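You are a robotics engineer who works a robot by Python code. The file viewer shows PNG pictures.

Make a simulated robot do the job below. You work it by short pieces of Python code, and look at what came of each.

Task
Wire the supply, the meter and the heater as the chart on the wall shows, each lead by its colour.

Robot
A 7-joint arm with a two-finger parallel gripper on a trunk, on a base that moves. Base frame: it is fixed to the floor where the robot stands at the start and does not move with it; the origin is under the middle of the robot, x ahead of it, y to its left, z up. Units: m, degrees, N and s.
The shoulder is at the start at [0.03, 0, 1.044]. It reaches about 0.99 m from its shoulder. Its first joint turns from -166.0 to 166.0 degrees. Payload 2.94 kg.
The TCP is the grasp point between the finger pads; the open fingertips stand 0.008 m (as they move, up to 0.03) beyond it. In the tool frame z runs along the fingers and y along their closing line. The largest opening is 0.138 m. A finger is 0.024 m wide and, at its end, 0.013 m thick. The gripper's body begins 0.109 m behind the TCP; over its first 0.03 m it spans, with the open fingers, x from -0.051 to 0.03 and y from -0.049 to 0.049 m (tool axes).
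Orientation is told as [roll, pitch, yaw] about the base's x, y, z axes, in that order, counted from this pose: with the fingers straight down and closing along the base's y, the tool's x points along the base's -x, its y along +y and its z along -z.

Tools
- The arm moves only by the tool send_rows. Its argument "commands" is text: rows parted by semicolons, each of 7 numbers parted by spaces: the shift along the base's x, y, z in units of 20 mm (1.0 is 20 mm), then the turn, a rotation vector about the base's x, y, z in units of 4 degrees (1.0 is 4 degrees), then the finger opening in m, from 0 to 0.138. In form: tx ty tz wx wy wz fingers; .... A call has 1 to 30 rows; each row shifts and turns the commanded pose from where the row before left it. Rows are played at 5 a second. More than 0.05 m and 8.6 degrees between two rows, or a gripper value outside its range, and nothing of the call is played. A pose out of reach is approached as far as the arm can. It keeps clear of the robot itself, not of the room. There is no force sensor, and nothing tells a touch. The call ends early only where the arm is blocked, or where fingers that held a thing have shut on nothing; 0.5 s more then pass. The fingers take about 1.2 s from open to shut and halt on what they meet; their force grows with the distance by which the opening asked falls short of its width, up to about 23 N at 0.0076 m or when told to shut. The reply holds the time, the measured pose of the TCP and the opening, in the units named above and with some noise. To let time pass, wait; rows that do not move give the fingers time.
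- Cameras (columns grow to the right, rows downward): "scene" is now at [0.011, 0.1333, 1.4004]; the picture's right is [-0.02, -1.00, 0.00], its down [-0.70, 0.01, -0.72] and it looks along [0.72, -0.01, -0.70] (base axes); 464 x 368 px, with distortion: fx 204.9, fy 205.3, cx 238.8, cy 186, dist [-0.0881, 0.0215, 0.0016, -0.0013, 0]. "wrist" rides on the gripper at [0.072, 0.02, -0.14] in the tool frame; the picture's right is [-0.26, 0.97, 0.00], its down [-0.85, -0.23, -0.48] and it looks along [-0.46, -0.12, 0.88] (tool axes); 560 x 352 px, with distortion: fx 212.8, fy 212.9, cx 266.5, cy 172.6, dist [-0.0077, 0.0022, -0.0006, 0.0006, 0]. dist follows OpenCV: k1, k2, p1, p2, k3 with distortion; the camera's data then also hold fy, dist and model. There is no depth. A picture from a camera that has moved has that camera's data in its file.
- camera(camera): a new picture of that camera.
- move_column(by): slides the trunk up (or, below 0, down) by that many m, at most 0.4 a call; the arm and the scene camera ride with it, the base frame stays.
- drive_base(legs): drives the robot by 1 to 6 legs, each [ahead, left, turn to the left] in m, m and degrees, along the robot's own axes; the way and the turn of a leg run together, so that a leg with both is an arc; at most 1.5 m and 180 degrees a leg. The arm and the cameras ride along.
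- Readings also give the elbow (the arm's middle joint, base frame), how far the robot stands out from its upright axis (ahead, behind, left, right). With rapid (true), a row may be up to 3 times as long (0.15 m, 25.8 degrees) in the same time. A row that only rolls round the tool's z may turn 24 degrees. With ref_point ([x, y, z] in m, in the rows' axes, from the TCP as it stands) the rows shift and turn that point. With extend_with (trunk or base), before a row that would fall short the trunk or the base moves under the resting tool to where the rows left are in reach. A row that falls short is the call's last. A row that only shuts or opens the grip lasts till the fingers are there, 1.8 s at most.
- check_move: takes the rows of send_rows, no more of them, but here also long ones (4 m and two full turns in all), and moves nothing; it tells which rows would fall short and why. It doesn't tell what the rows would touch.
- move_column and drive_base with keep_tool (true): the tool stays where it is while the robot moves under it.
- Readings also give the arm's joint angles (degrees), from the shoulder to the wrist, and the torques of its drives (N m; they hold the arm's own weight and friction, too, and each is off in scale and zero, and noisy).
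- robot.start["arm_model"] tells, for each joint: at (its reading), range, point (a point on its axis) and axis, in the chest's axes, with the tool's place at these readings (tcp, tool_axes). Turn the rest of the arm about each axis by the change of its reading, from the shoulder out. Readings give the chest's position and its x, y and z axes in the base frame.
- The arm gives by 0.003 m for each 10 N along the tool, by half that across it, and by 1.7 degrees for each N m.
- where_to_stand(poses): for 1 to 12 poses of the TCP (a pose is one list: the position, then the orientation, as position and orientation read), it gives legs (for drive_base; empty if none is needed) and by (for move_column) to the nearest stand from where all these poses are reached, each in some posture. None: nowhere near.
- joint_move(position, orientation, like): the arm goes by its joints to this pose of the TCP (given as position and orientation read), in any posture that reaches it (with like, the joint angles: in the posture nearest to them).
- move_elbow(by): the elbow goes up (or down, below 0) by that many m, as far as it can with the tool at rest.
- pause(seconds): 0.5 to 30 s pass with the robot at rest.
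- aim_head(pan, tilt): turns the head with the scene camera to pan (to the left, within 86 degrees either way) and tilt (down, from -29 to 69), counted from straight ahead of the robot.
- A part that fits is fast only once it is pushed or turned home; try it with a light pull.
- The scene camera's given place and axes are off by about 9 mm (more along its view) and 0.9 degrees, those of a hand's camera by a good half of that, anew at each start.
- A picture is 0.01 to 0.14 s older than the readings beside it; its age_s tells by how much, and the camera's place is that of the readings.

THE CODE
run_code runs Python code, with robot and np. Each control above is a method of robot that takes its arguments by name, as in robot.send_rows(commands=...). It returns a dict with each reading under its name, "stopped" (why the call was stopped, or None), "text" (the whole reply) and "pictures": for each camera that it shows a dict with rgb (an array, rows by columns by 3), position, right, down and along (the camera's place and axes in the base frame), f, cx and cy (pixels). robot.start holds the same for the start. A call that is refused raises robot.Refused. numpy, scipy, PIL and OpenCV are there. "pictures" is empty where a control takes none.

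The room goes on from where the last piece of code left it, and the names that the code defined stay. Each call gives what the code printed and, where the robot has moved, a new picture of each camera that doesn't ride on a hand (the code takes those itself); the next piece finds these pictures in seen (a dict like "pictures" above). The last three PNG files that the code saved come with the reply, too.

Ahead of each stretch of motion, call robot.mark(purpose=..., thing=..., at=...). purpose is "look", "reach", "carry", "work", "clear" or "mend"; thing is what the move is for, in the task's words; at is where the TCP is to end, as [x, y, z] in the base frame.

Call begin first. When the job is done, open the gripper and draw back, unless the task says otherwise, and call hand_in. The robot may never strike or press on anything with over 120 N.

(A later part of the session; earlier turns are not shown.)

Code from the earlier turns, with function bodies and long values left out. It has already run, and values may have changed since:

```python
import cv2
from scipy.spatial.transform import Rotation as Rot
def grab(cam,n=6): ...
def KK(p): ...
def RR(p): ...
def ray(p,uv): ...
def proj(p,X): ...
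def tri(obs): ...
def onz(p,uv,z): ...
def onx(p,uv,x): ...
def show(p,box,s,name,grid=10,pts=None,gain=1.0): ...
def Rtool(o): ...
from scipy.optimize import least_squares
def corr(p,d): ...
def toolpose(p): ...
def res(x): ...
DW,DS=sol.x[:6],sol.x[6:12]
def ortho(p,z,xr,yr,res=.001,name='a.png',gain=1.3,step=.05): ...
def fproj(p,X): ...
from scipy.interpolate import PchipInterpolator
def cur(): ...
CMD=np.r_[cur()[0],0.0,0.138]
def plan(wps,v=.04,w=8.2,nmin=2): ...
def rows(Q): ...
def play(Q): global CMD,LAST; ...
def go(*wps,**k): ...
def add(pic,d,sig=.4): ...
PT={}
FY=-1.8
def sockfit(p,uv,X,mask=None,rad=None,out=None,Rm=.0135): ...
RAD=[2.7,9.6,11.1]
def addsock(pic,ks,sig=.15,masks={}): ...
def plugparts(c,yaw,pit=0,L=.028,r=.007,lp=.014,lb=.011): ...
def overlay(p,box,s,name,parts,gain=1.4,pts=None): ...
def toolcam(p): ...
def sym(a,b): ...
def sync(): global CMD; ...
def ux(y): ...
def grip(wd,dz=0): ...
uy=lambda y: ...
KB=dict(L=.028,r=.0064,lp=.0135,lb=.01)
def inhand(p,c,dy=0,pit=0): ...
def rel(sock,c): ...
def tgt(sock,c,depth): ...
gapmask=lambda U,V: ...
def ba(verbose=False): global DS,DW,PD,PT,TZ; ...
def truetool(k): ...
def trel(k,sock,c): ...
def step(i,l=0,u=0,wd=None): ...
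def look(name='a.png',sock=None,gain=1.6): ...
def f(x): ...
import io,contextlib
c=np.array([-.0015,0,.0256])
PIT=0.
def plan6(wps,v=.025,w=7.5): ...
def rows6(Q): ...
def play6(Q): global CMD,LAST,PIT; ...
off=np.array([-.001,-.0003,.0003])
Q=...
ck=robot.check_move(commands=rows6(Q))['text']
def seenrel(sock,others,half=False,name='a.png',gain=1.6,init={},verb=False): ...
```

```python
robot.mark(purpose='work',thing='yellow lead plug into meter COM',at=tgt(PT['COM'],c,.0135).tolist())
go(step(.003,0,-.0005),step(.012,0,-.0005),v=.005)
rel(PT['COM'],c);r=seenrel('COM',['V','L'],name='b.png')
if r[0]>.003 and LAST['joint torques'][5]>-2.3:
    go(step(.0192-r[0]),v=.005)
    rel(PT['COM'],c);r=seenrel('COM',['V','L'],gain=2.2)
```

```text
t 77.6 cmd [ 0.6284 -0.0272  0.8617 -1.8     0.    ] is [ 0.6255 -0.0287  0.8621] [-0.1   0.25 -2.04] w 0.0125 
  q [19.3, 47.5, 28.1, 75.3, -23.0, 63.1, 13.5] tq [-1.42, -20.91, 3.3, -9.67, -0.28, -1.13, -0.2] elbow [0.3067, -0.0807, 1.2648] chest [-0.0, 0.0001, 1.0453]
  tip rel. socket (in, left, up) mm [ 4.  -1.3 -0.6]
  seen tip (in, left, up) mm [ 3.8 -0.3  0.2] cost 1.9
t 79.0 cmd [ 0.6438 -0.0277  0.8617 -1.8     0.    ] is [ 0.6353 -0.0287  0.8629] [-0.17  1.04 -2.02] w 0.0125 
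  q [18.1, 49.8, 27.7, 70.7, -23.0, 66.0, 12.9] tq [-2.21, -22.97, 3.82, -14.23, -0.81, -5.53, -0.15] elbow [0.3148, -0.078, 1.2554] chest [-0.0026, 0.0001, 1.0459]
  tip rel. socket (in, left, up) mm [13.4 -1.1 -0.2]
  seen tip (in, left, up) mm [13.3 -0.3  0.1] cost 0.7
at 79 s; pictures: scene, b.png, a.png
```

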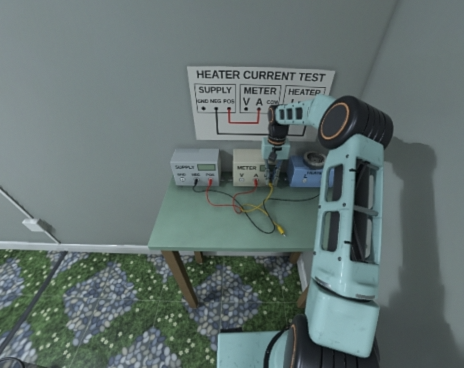

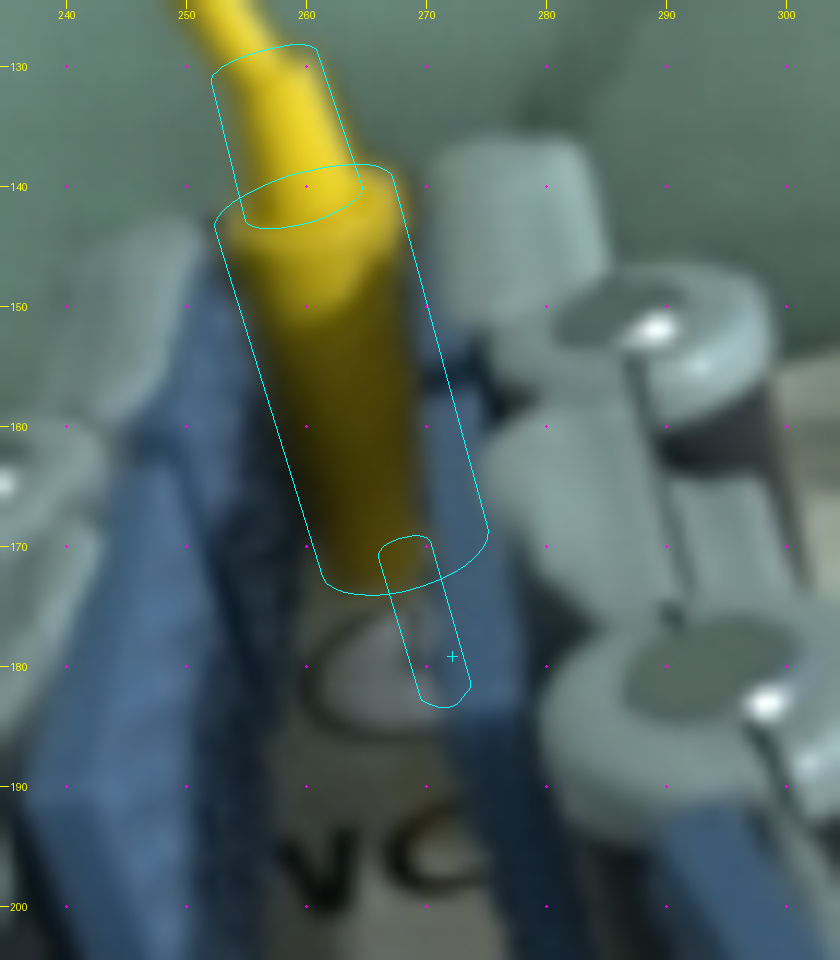

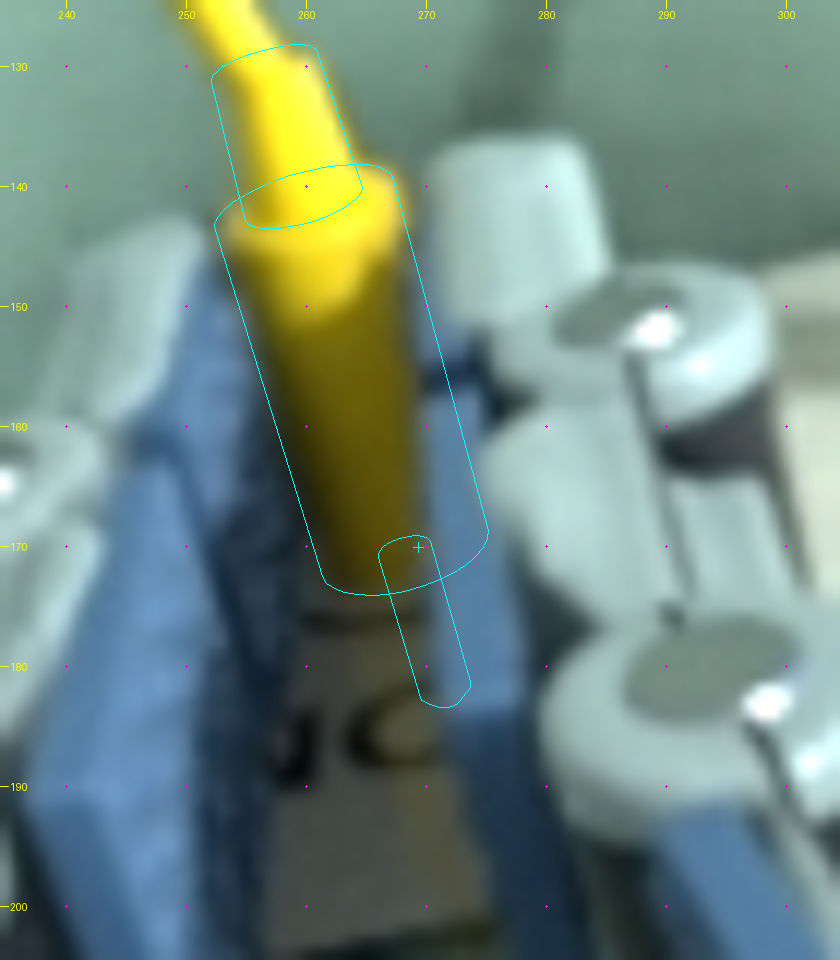

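```python
go(step(-.0097),v=.006)
r=seenrel('COM',['V','L'],gain=2)
S=grab('scene',12);ortho(corr(S,DS),.8037,(.3,.8),(-.4,.48),.00065,name='c.png');
ortho(corr(S,DS),.8037,(.36,.58),(-.14,.14),.00022,name='b.png',step=.02,gain=1.5);
```

```text
t 80.0 cmd [ 0.6341 -0.0274  0.8617 -1.8     0.    ] is [ 0.6353 -0.0281  0.8621] [-0.15 -0.11 -2.02] w 0.0125 
  q [18.6, 48.5, 27.7, 73.2, -23.0, 63.7, 13.3] tq [-1.98, -20.81, 3.44, -6.84, 0.44, 0.59, -0.06] elbow [0.3105, -0.0757, 1.2605] chest [0.0006, -0.0005, 1.045]
  seen tip (in, left, up) mm [13.4 -0.3  0.2] cost 0.9
at 80 s; pictures: scene, a.png, c.png, b.png
```

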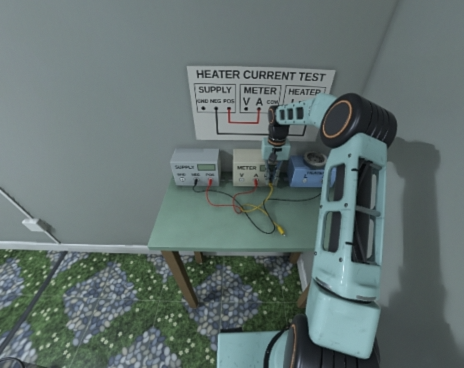

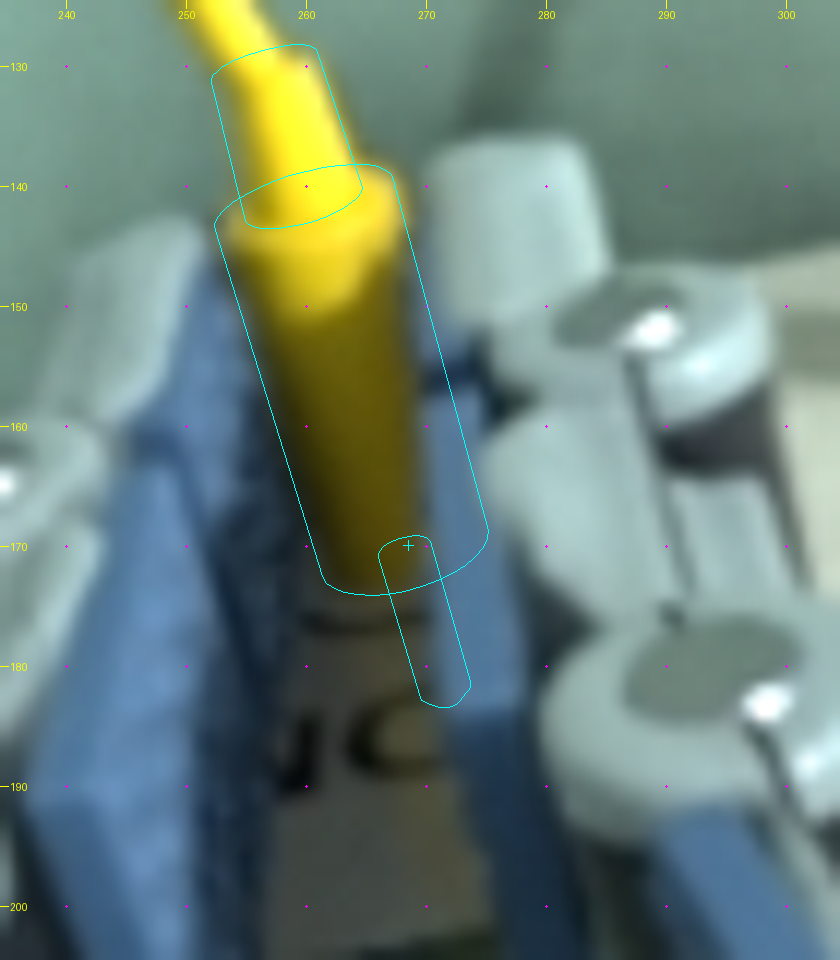

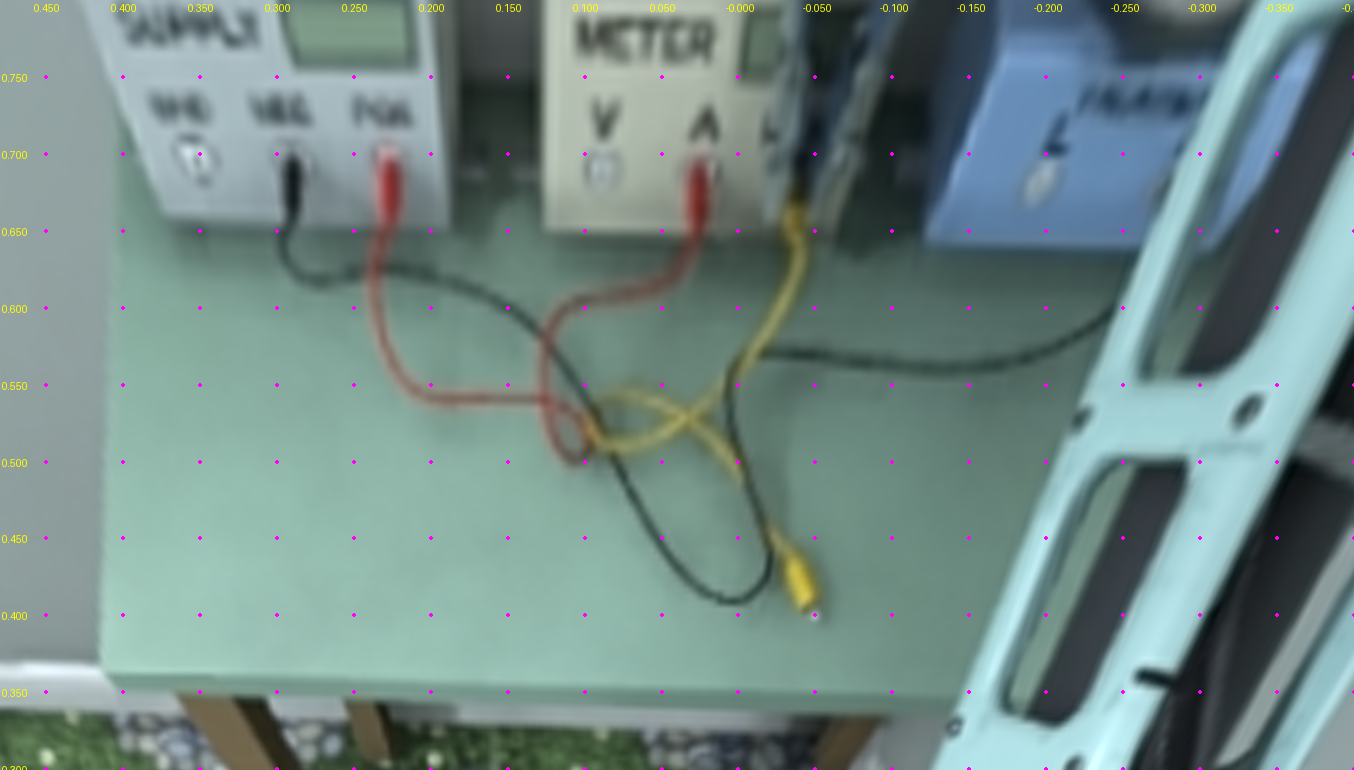

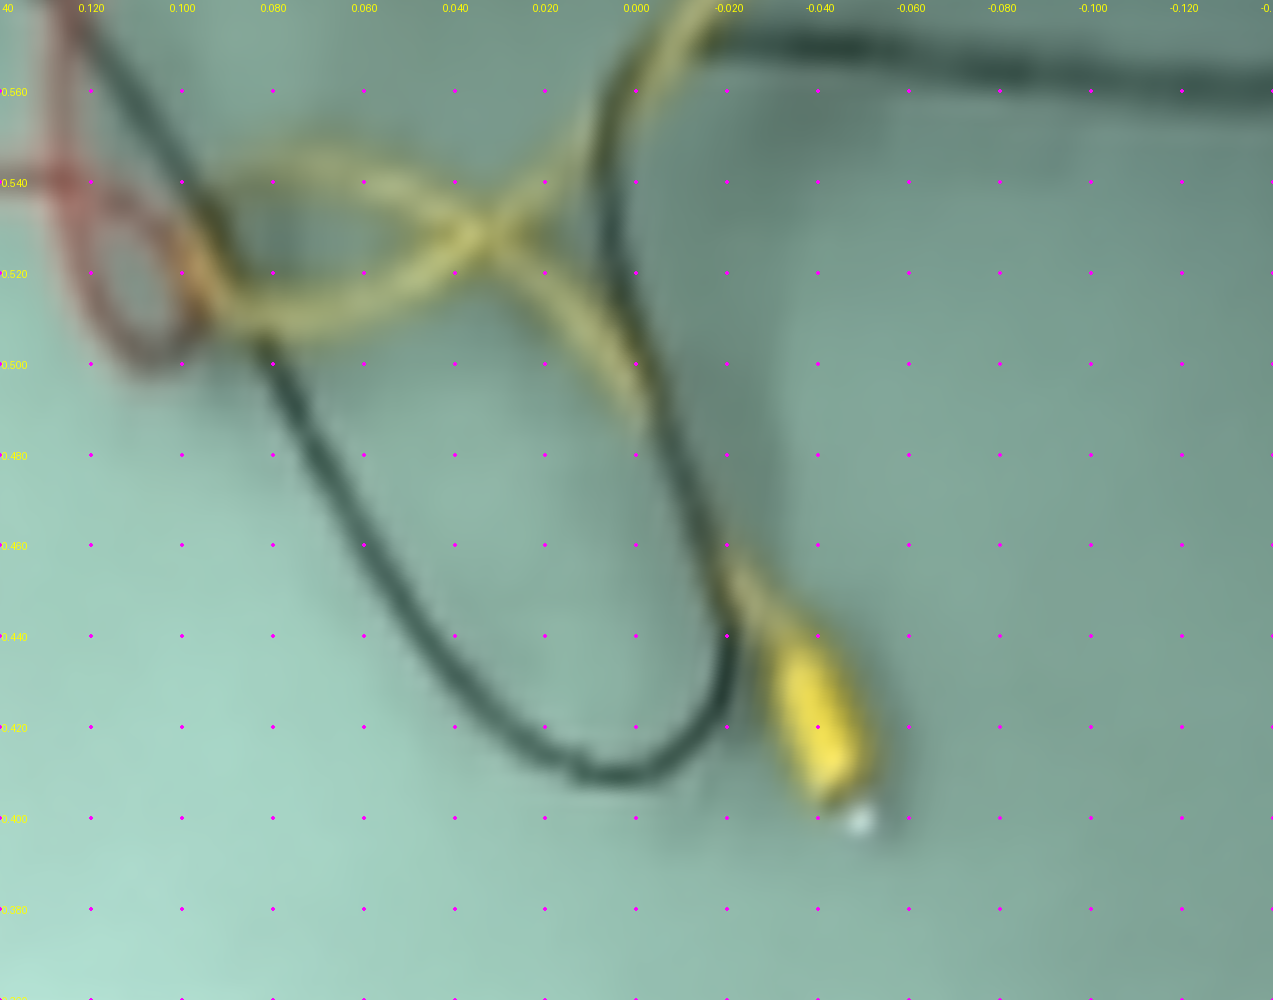

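```python
robot.mark(purpose='clear',thing='yellow lead plug in meter COM',at=step(-.008,0,.026)[:3])
a=np.array(step(.0005,wd=.024));play(np.array([CMD,a,a]))
ya=-158;g=np.array([.419,-.042,0])-.004*ux(ya)
robot.mark(purpose='reach',thing='yellow lead, second plug',at=[g[0],g[1],.8285])
Q=plan([step(-.008,0,.026),[.52,-.05,.905,-80,.022],[g[0]+.001,g[1],.868,ya,.018]],v=.025)
ck=robot.check_move(commands=rows(Q))['text'];print(len(Q),ck)
if ck.startswith('every'):
    play(Q)
    W27=grab('wrist')
    show(W27,(0,0,560,352),2.5,'b.png',grid=20,gain=1.2)
    ortho(corr(W27,DW),.8037,(.38,.50),(-.09,.04),.00012,name='c.png',step=.01,gain=1.3);
```

```text
t 81.0 cmd [ 0.6346 -0.0274  0.8617 -1.8     0.024 ] is [ 0.633  -0.0284  0.8629] [-0.17 -0.16 -2.17] w 0.0237 
  q [18.7, 48.3, 27.7, 73.5, -23.0, 63.5, 13.3] tq [-1.11, -20.69, 3.33, -7.93, -0.07, 0.1, -0.17] elbow [0.3054, -0.0799, 1.2647] chest [0.0003, -0.0004, 1.0451]
24 every row is in reach
t 86.1 cmd [   0.4237   -0.0405    0.868  -158.        0.018 ] is [ 0.4241 -0.0394  0.8701] [  -0.3     0.01 -158.  ] w 0.0175 
  q [3.1, 16.6, -3.4, 121.6, 1.7, 41.7, 150.5] tq [-0.78, -12.66, 0.19, -7.28, 0.02, 0.14, -0.15] elbow [0.1662, -0.0093, 1.3774] chest [-0.0008, 0.0008, 1.0443]
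at 86 s; pictures: scene, b.png, c.png
```

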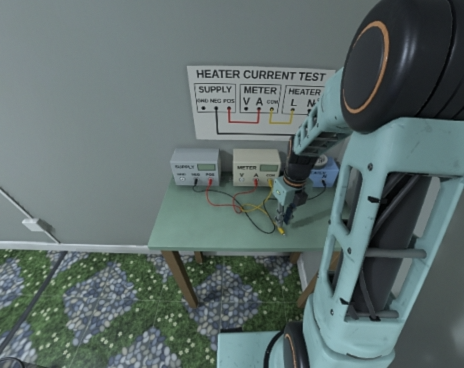

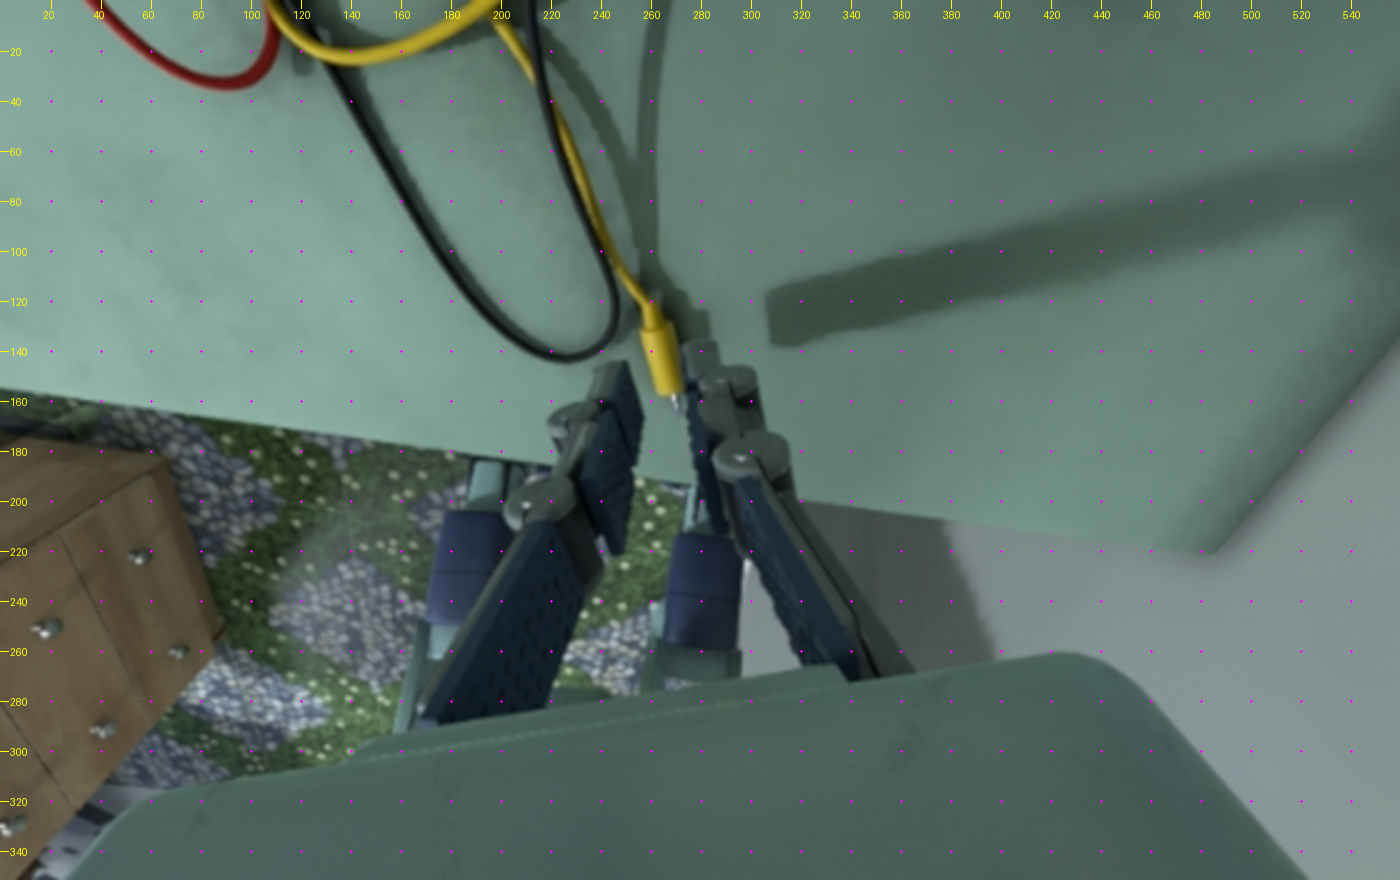

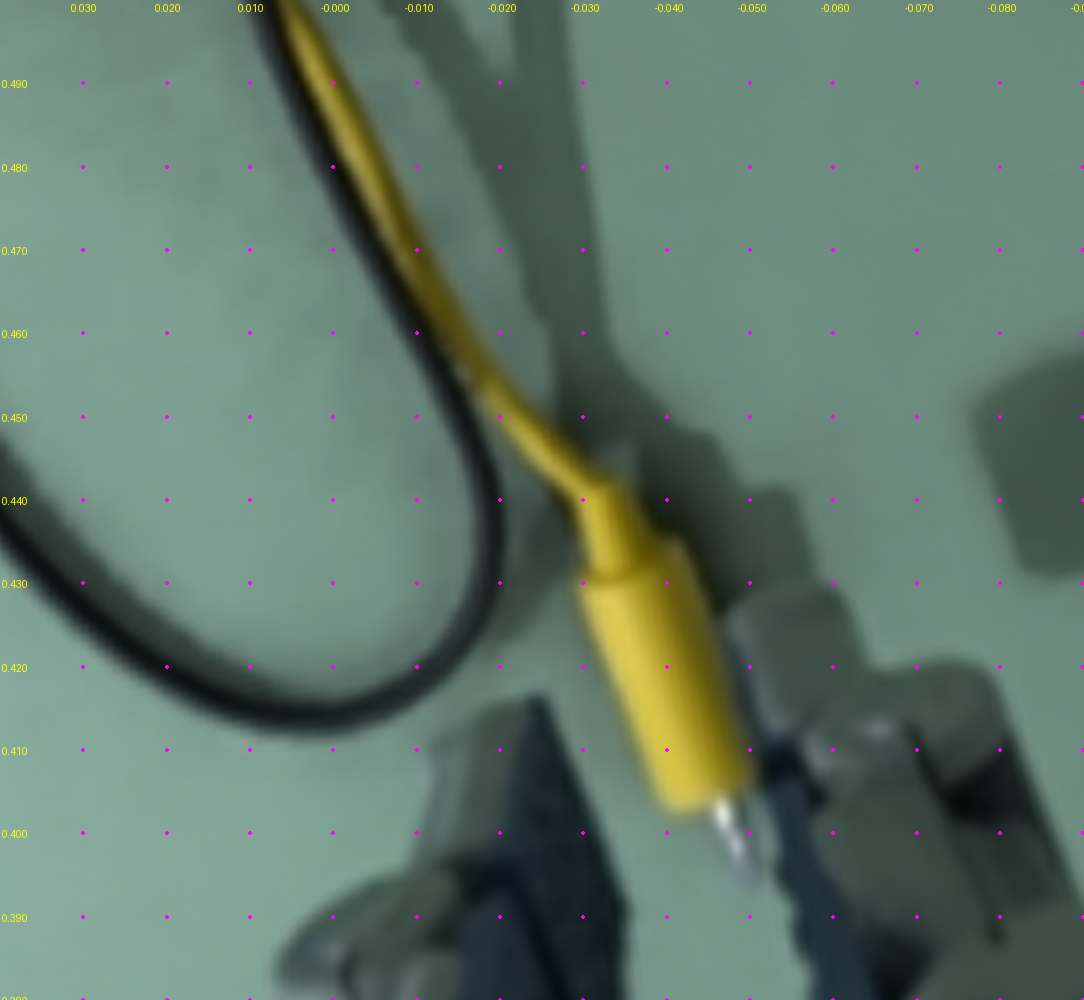

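```python
Y1=np.array([.4195,-.0402,.8037]);o=np.array([-.0002,-.0008,0])
a=Y1+.006*ux(ya)+o;b=Y1-.004*ux(ya)+o
go([a[0],a[1],.845,ya,.018],[a[0],a[1],.8325,ya,.018],[b[0],b[1],.8282,ya,.018],v=.011)
W28=grab('wrist')
overlay(W28,(205,105,305,195),11,'a.png',plugparts(Y1,ya,**KB),gain=1.2)
P,R=toolpose(W28);print((Y1-P)@R)
```

```text
t 87.7 cmd [   0.423    -0.0395    0.8282 -158.        0.018 ] is [ 0.4228 -0.0406  0.8286] [  -0.14   -0.07 -158.01] w 0.0175 
  q [4.8, 21.5, -1.3, 123.2, 1.0, 35.4, 151.2] tq [-1.83, -13.86, 0.39, -5.84, -0.05, -0.05, -0.12] elbow [0.1918, -0.0125, 1.3678] chest [-0.0007, 0.0008, 1.0445]
[-0.0029 -0.0015  0.0249]
at 88 s; pictures: scene, a.png
```

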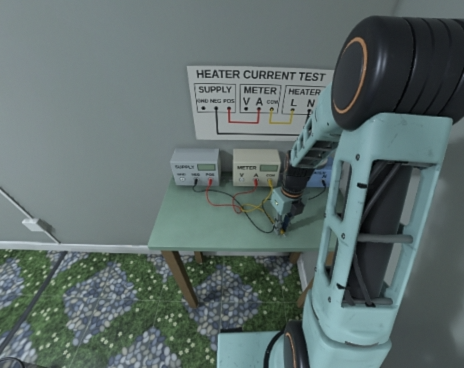

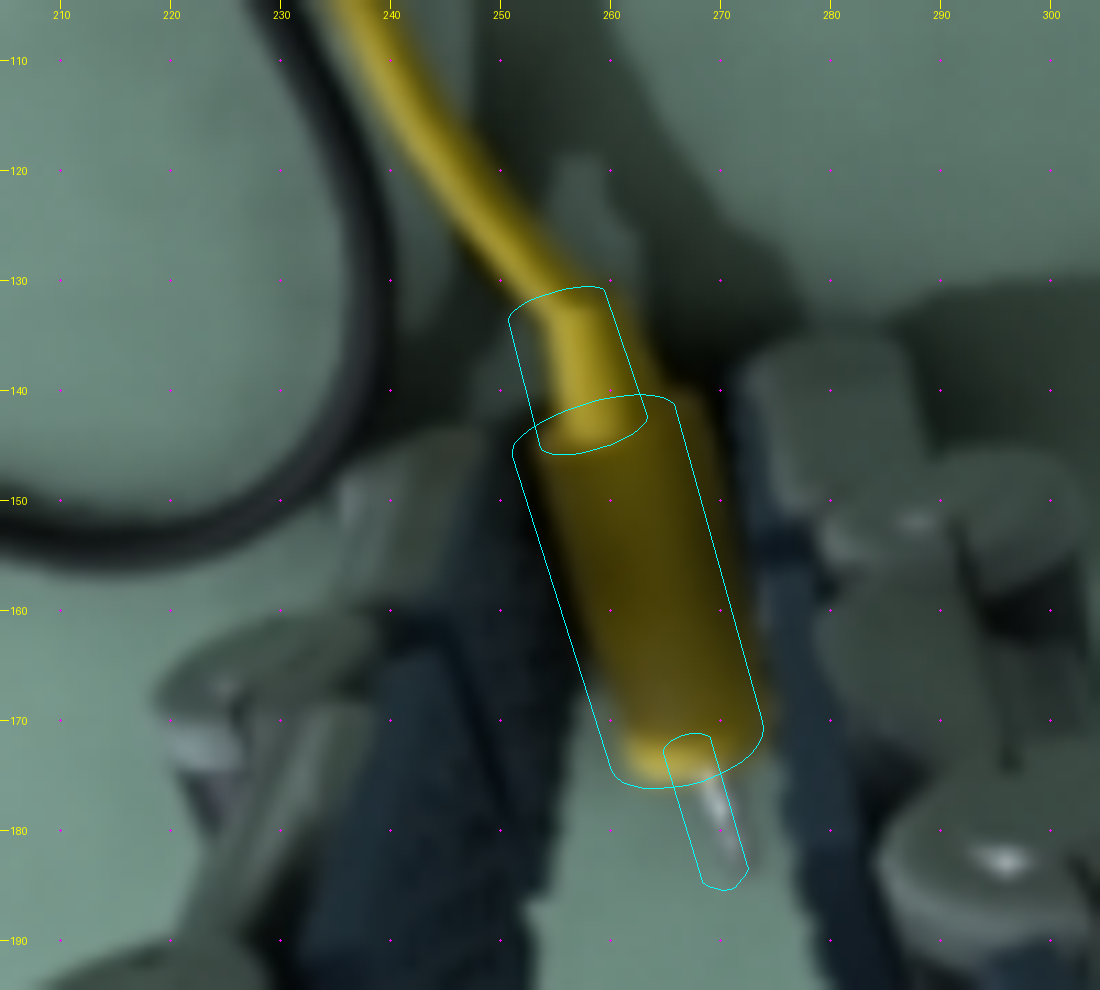

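```python
grip(0)
c=np.array([-.0028,0,.0255])
look('a.png')
assert .012<LAST['width']<.0138
robot.mark(purpose='carry',thing='yellow lead plug to heater L',at=tgt(PT['L'],c,.0135).tolist())
go([.425,-.048,.855,-145,0],[.47,-.11,.885,-90,0],[.545,-.155,.888,-35,0],v=.022)
W29=grab('wrist');show(W29,(0,0,560,352),2.5,'b.png',grid=20,gain=1.2)
S=grab('scene');show(S,(190,150,350,270),8,'c.png',gain=1.3)
```

```text
t 88.7 cmd [   0.423    -0.0395    0.8282 -158.        0.    ] is [ 0.4228 -0.0404  0.8286] [  -0.13   -0.02 -157.99] w 0.013 
  q [4.7, 21.5, -1.3, 123.2, 1.0, 35.3, 151.2] tq [-1.18, -13.83, -0.03, -6.15, -0.06, 0.02, -0.11] elbow [0.1918, -0.0125, 1.3678] chest [-0.0008, 0.0008, 1.0445]
t 92.8 cmd [  0.545  -0.155   0.888 -35.      0.   ] is [ 0.5439 -0.1558  0.8887] [ -0.05  -0.13 -34.87] w 0.013 
  q [31.4, 34.8, 20.6, 90.5, -14.0, 57.1, 28.3] tq [-0.85, -18.92, 1.97, -7.8, -0.02, -0.05, -0.19] elbow [0.2332, -0.1099, 1.3217] chest [-0.0008, 0.0008, 1.0448]
at 93 s; pictures: scene, a.png, b.png, c.png
```

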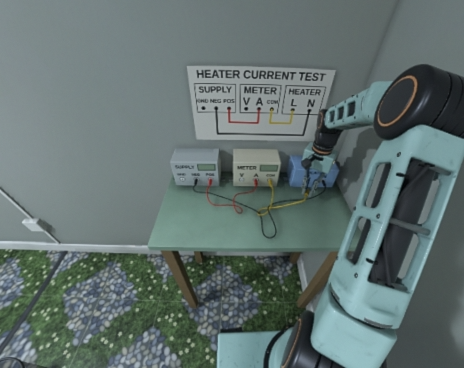

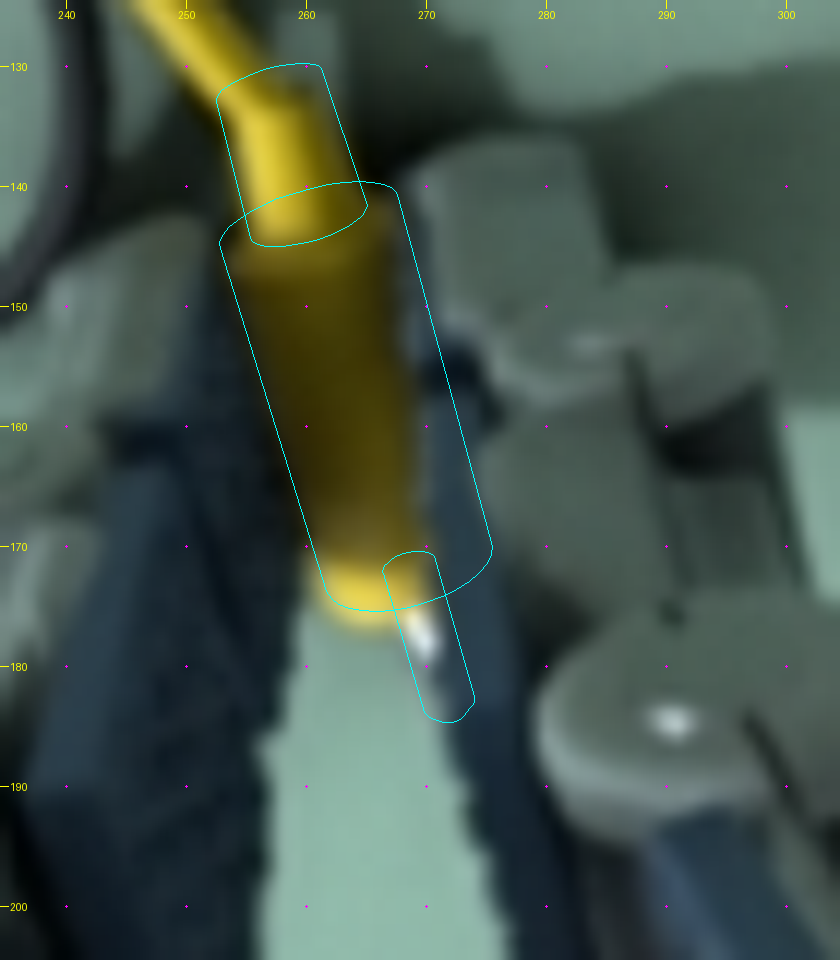

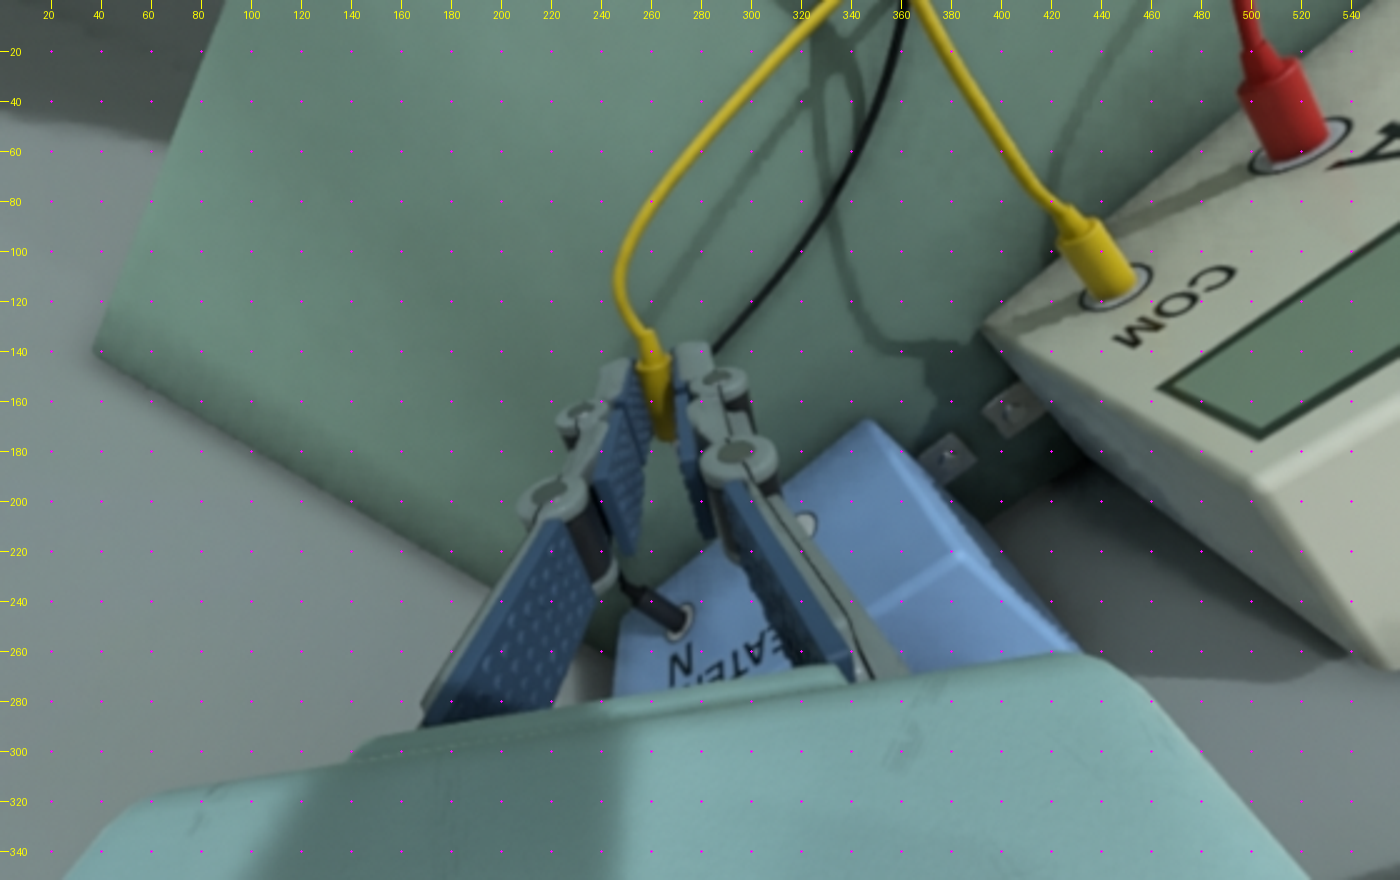

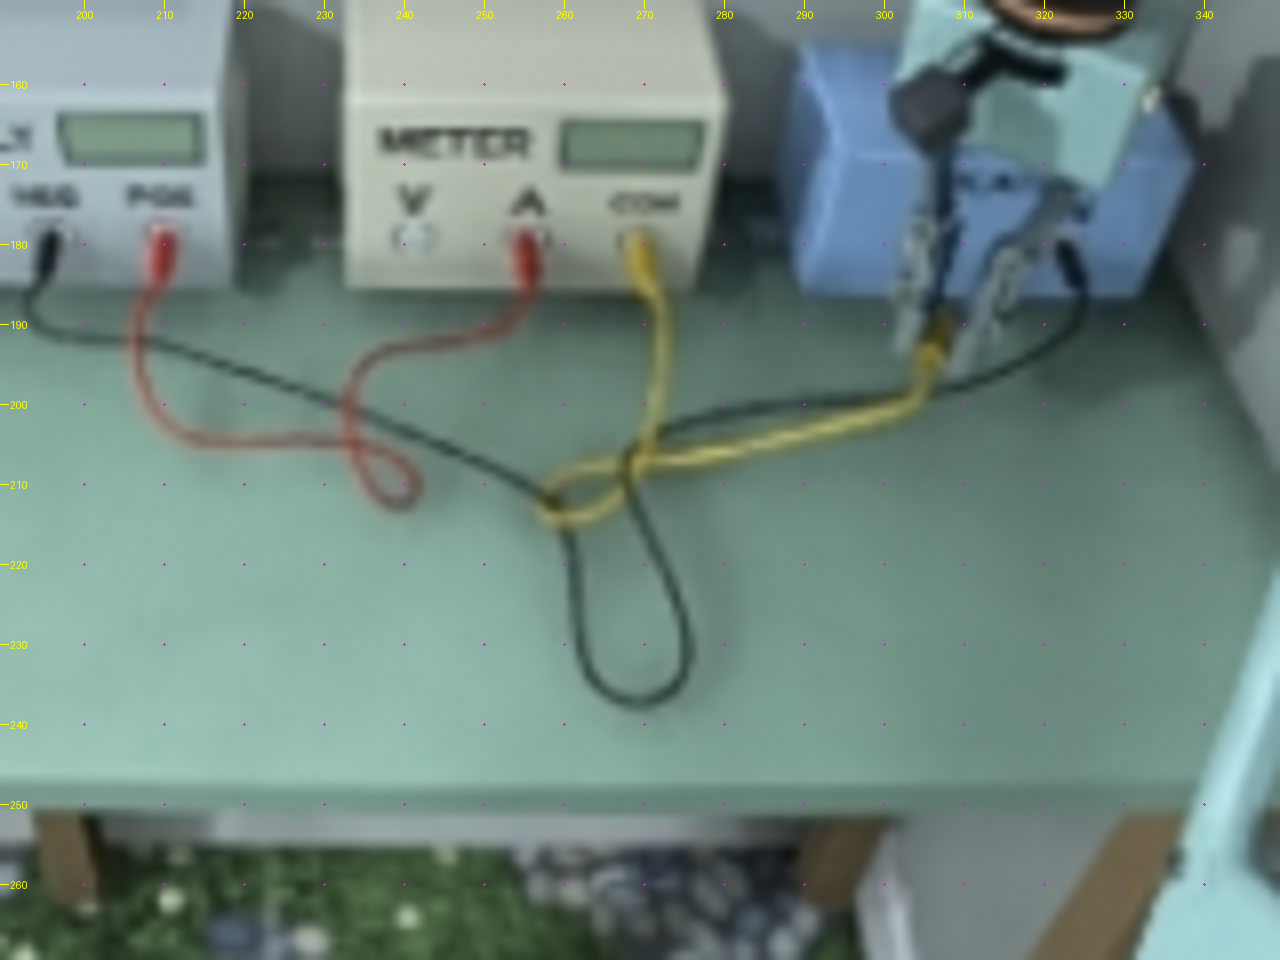

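```python
c=np.array([-.0035,0,.0254])
def plugmask(p,k,d):
    cc=corr(p,DW+d);h=cv2.convexHull(fproj(cc,plugparts(PT[k]-.014*ux(FY),FY,**KB)[0]).astype(np.float32))
    return lambda U,V:np.array([cv2.pointPolygonTest(h,(float(u),float(v)),True)<-1.5 for u,v in zip(U.ravel(),V.ravel())]).reshape(U.shape)
def seenrel2(sock,plugged,half=False,name='a.png',gain=1.6,verb=False):
    p=look(name,sock,gain);d=np.zeros(6)
    for it in range(3):
        ob=[]
        with contextlib.redirect_stdout(io.StringIO()) as f:
            for k in plugged:ob.append((k,sockfit(p,fproj(corr(p,DW+d),PT[k])[0],PT[k],rad=RAD,mask=plugmask(p,k,d)),.3))
            if half:ob.append((sock,sockfit(p,fproj(corr(p,DW+d),PT[sock])[0],PT[sock],rad=RAD,mask=gapmask),.25))
        s=least_squares(lambda d:np.r_[np.ravel([(fproj(corr(p,DW+d),PT[k])[0]-uv)/sg for k,uv,sg in ob]),d[:3]/.0007,d[3:]/.0022],np.zeros(6),x_scale=.001);d=s.x
    if verb:print(f.getvalue(),s.fun)
    cc=corr(p,DW+s.x);t=corr(toolcam(p),DW);R=RR(cc)@RR(t).T;P=cc['position']-R@t['position']
    d=P+R@(c+[-.0275,0,0])-PT[sock];r=np.array([d@ux(FY),d@uy(FY),d[2]]);print('  seen tip (in, left, up) mm',np.round(r*1e3,1),'cost %.1f'%s.cost);return r
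off=np.array([-.001,0,.0003])
go([*(tgt(PT['L'],c,-.024)-off+[0,0,.004]),FY,0],[*(tgt(PT['L'],c,-.013)-off),FY,0],[*(tgt(PT['L'],c,-.005)-off),FY,0],v=.018)
rel(PT['L'],c)
W30=grab('wrist');show(W30,(0,0,560,352),2.5,'b.png',grid=20,gain=1.2)
S=grab('scene');show(S,(190,150,350,270),8,'c.png',gain=1.3)
r=seenrel2('L',['COM'],half=True,verb=True)
```

```text
t 95.1 cmd [ 0.6109 -0.1774  0.8621 -1.8     0.    ] is [ 0.6104 -0.1781  0.8628] [-0.07 -0.16 -1.84] w 0.013 
  q [32.6, 48.7, 27.0, 72.5, -22.3, 63.9, -1.8] tq [-1.39, -20.73, 2.96, -8.54, -0.17, 0.02, -0.11] elbow [0.2857, -0.1431, 1.2592] chest [0.0006, 0.0001, 1.0452]
  tip rel. socket (in, left, up) mm [-4.4 -0.8  0.6]
  fit [446.45 150.91] [ 0.01 -0.03  0.68] rms 7.1 [ 0.6504 -0.029   0.8374]
  fit [273.97 188.65] [-0.02  0.07  0.65] rms 2.7 [ 0.6459 -0.1789  0.8376]
 [ 0.046   0.0508  0.0595 -0.18    0.3001 -0.4036 -0.0572  0.2663  0.2248  0.0535]
  seen tip (in, left, up) mm [-4.7 -0.4  0.4] cost 0.2
at 95 s; pictures: scene, b.png, c.png, a.png
```

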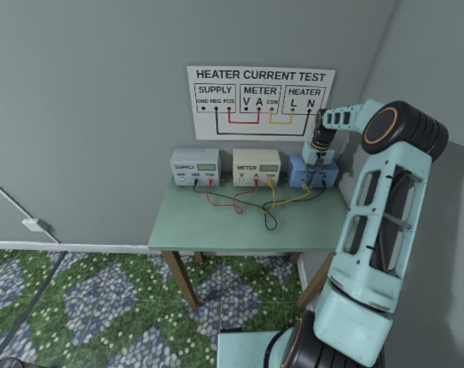

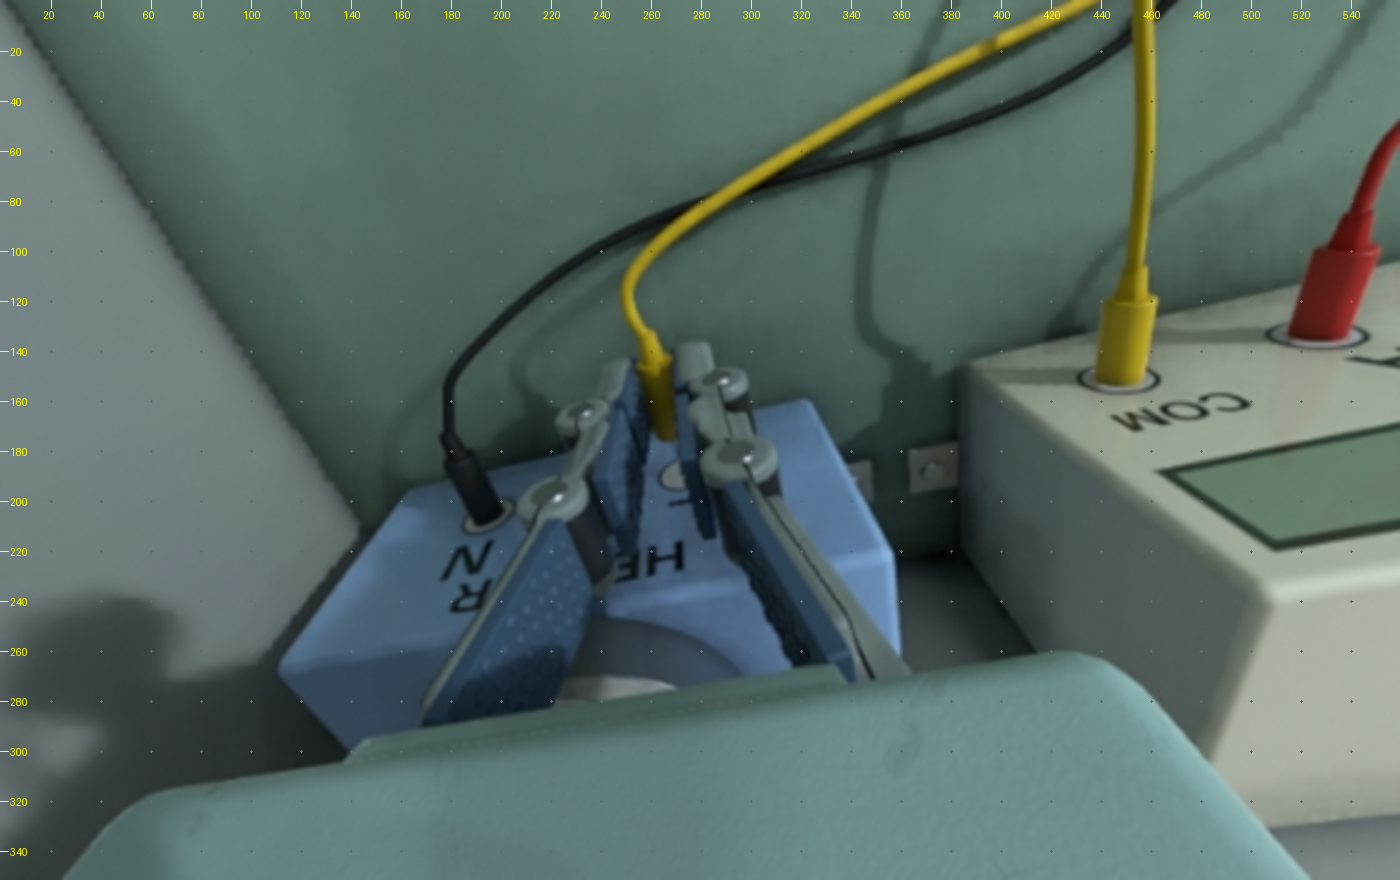

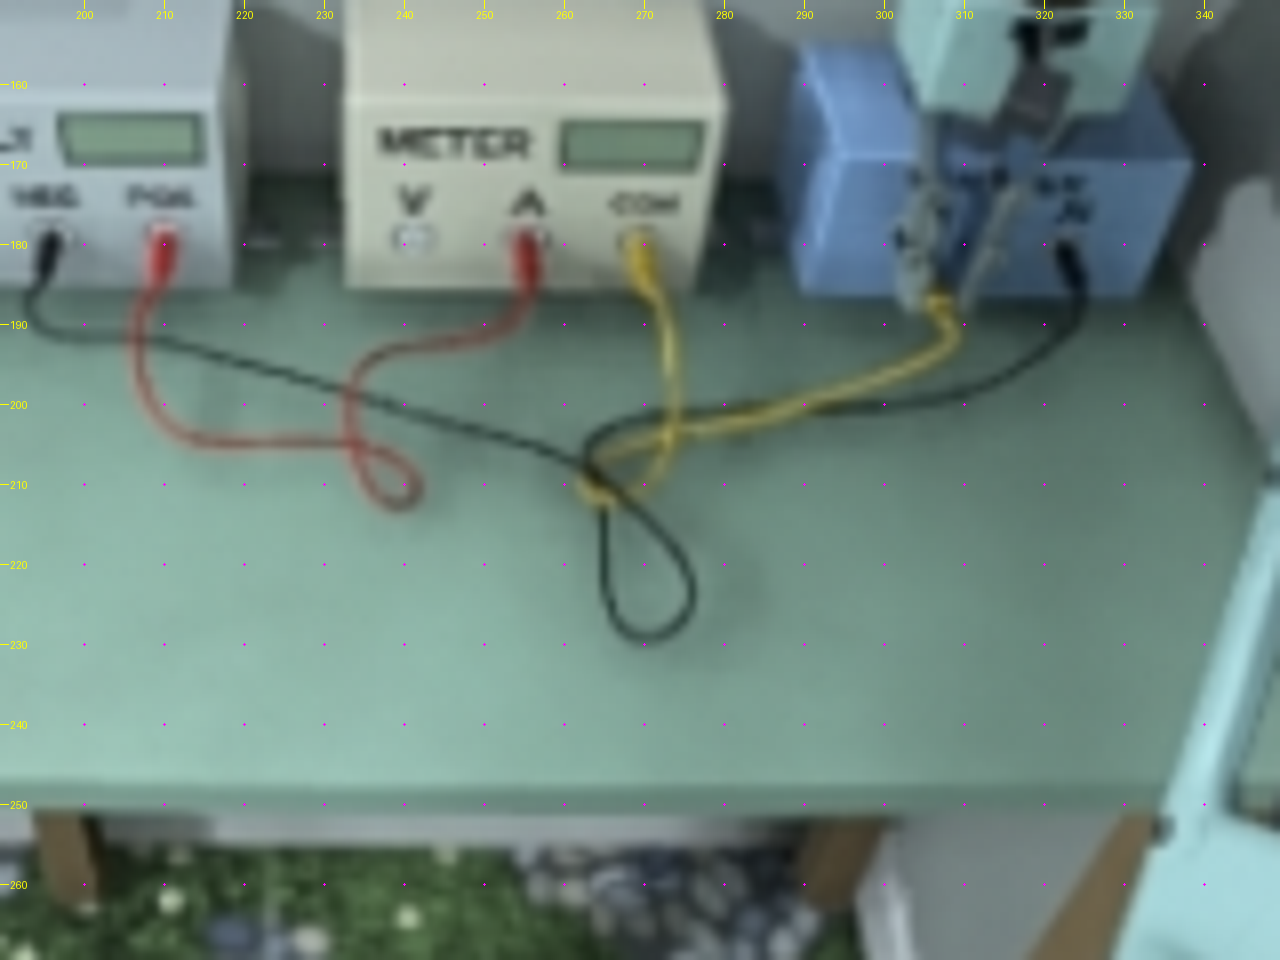

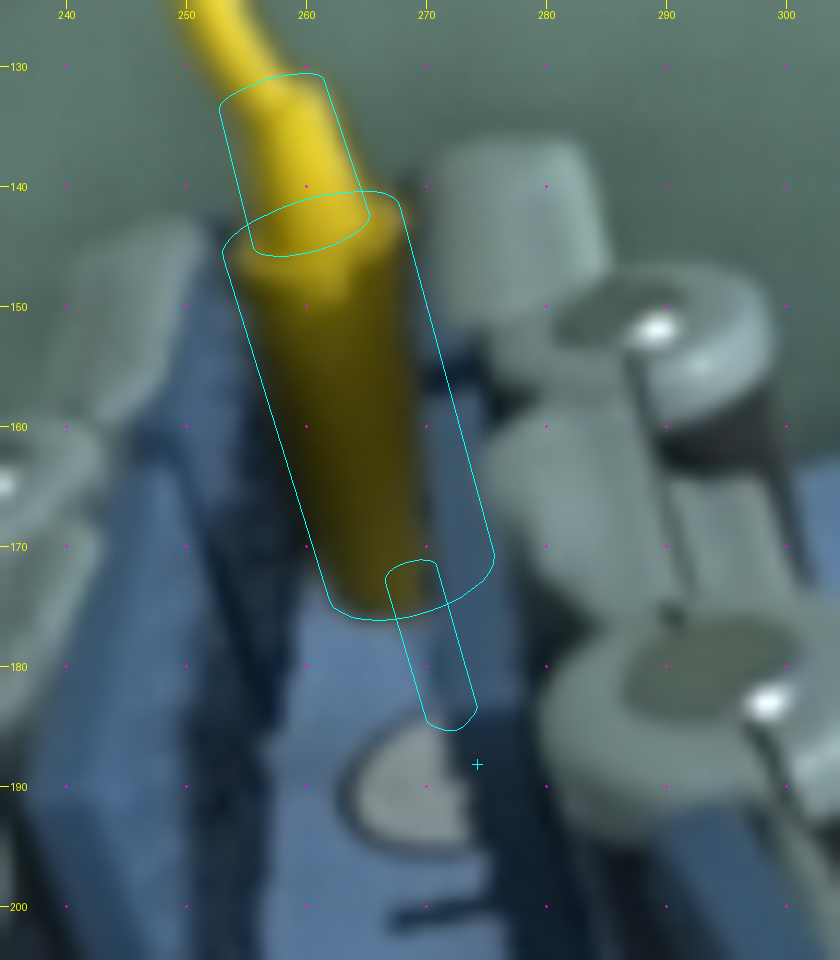

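```python
robot.mark(purpose='work',thing='yellow lead plug into heater L',at=tgt(PT['L'],c,.0135).tolist())
go(step(.0105,.0002,-.0001),v=.005)
rel(PT['L'],c);r=seenrel2('L',['COM','A'],name='b.png')
if r[0]>.003 and LAST['joint torques'][5]>-2.3:
    go(step(.0192-r[0]),v=.005)
    rel(PT['L'],c);r=seenrel2('L',['COM','A'],gain=2.2)
```

```text
t 96.2 cmd [ 0.6214 -0.1775  0.862  -1.8     0.    ] is [ 0.6175 -0.177   0.8621] [-0.06  0.28 -2.  ] w 0.013 
  q [31.6, 50.1, 26.7, 69.6, -22.4, 65.4, -1.9] tq [-1.49, -21.88, 3.82, -8.74, -0.03, -1.23, -0.15] elbow [0.2889, -0.1424, 1.2514] chest [0.0002, 0.0001, 1.0452]
  tip rel. socket (in, left, up) mm [ 2.4  0.4 -0.4]
  seen tip (in, left, up) mm [ 3.   0.1 -0.2] cost 0.4
at 96 s; pictures: scene, b.png
```

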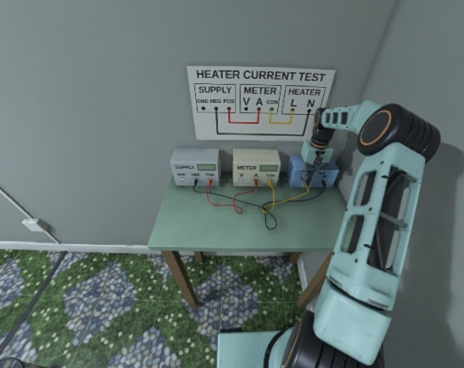

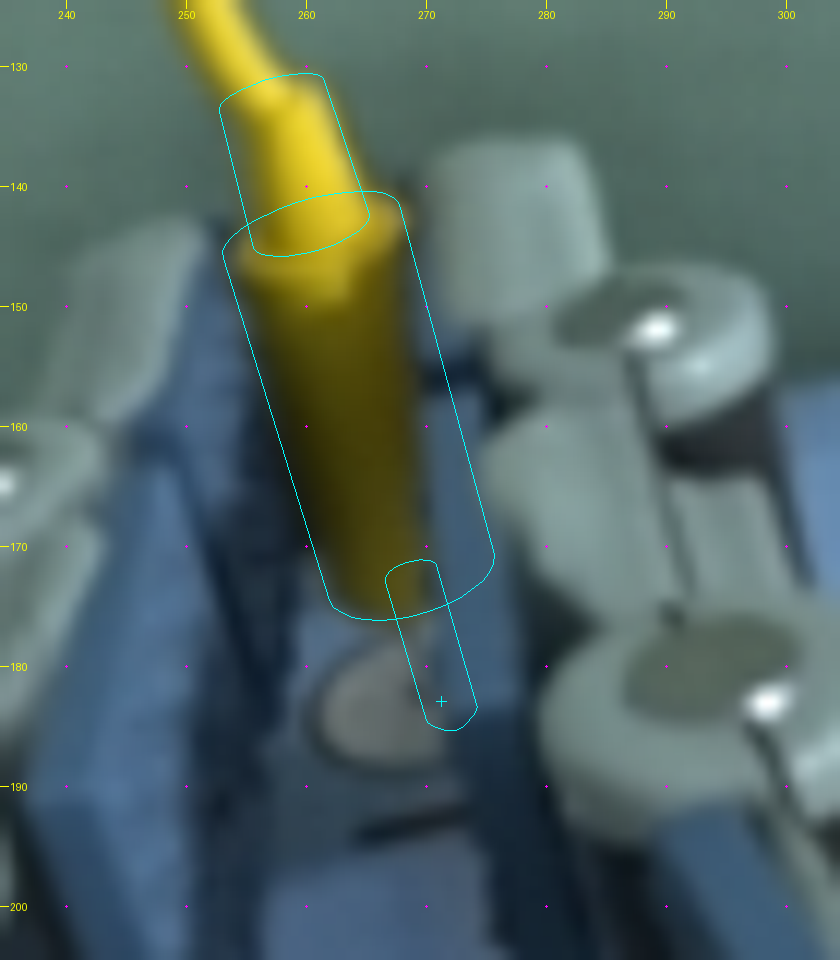

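```python
go(step(.016),v=.005)
rel(PT['L'],c);r=seenrel2('L',['COM','A'],gain=2.2,name='b.png')
if r[0]>.0123:
    go(step(-.0098),v=.006)
    r=seenrel2('L',['COM','A'],gain=2.2)
S=grab('scene');show(S,(180,150,350,270),8,'c.png',gain=1.3)
```

```text
t 97.6 cmd [ 0.6374 -0.178   0.862  -1.8     0.    ] is [ 0.6282 -0.1783  0.863 ] [ 0.01  0.91 -1.75] w 0.013 
  q [30.1, 52.6, 26.3, 64.8, -22.4, 68.4, -2.5] tq [-3.79, -24.15, 4.92, -14.33, -0.15, -5.64, -0.13] elbow [0.3013, -0.1427, 1.2405] chest [-0.003, -0.0008, 1.0457]
  tip rel. socket (in, left, up) mm [13.  -0.3  0.1]
  seen tip (in, left, up) mm [13.2 -0.3  0. ] cost 0.5
t 98.6 cmd [ 0.6276 -0.1777  0.862  -1.8     0.    ] is [ 0.6279 -0.1783  0.8614] [-0.08  0.02 -1.96] w 0.013 
  q [30.8, 51.3, 26.3, 67.2, -22.3, 66.2, -2.2] tq [-0.6, -23.98, 3.25, -7.86, 0.06, 0.57, -0.14] elbow [0.2979, -0.1401, 1.2444] chest [0.0011, -0.001, 1.0452]
  seen tip (in, left, up) mm [13.2  0.1 -0.6] cost 0.5
at 99 s; pictures: scene, b.png, a.png, c.png
```

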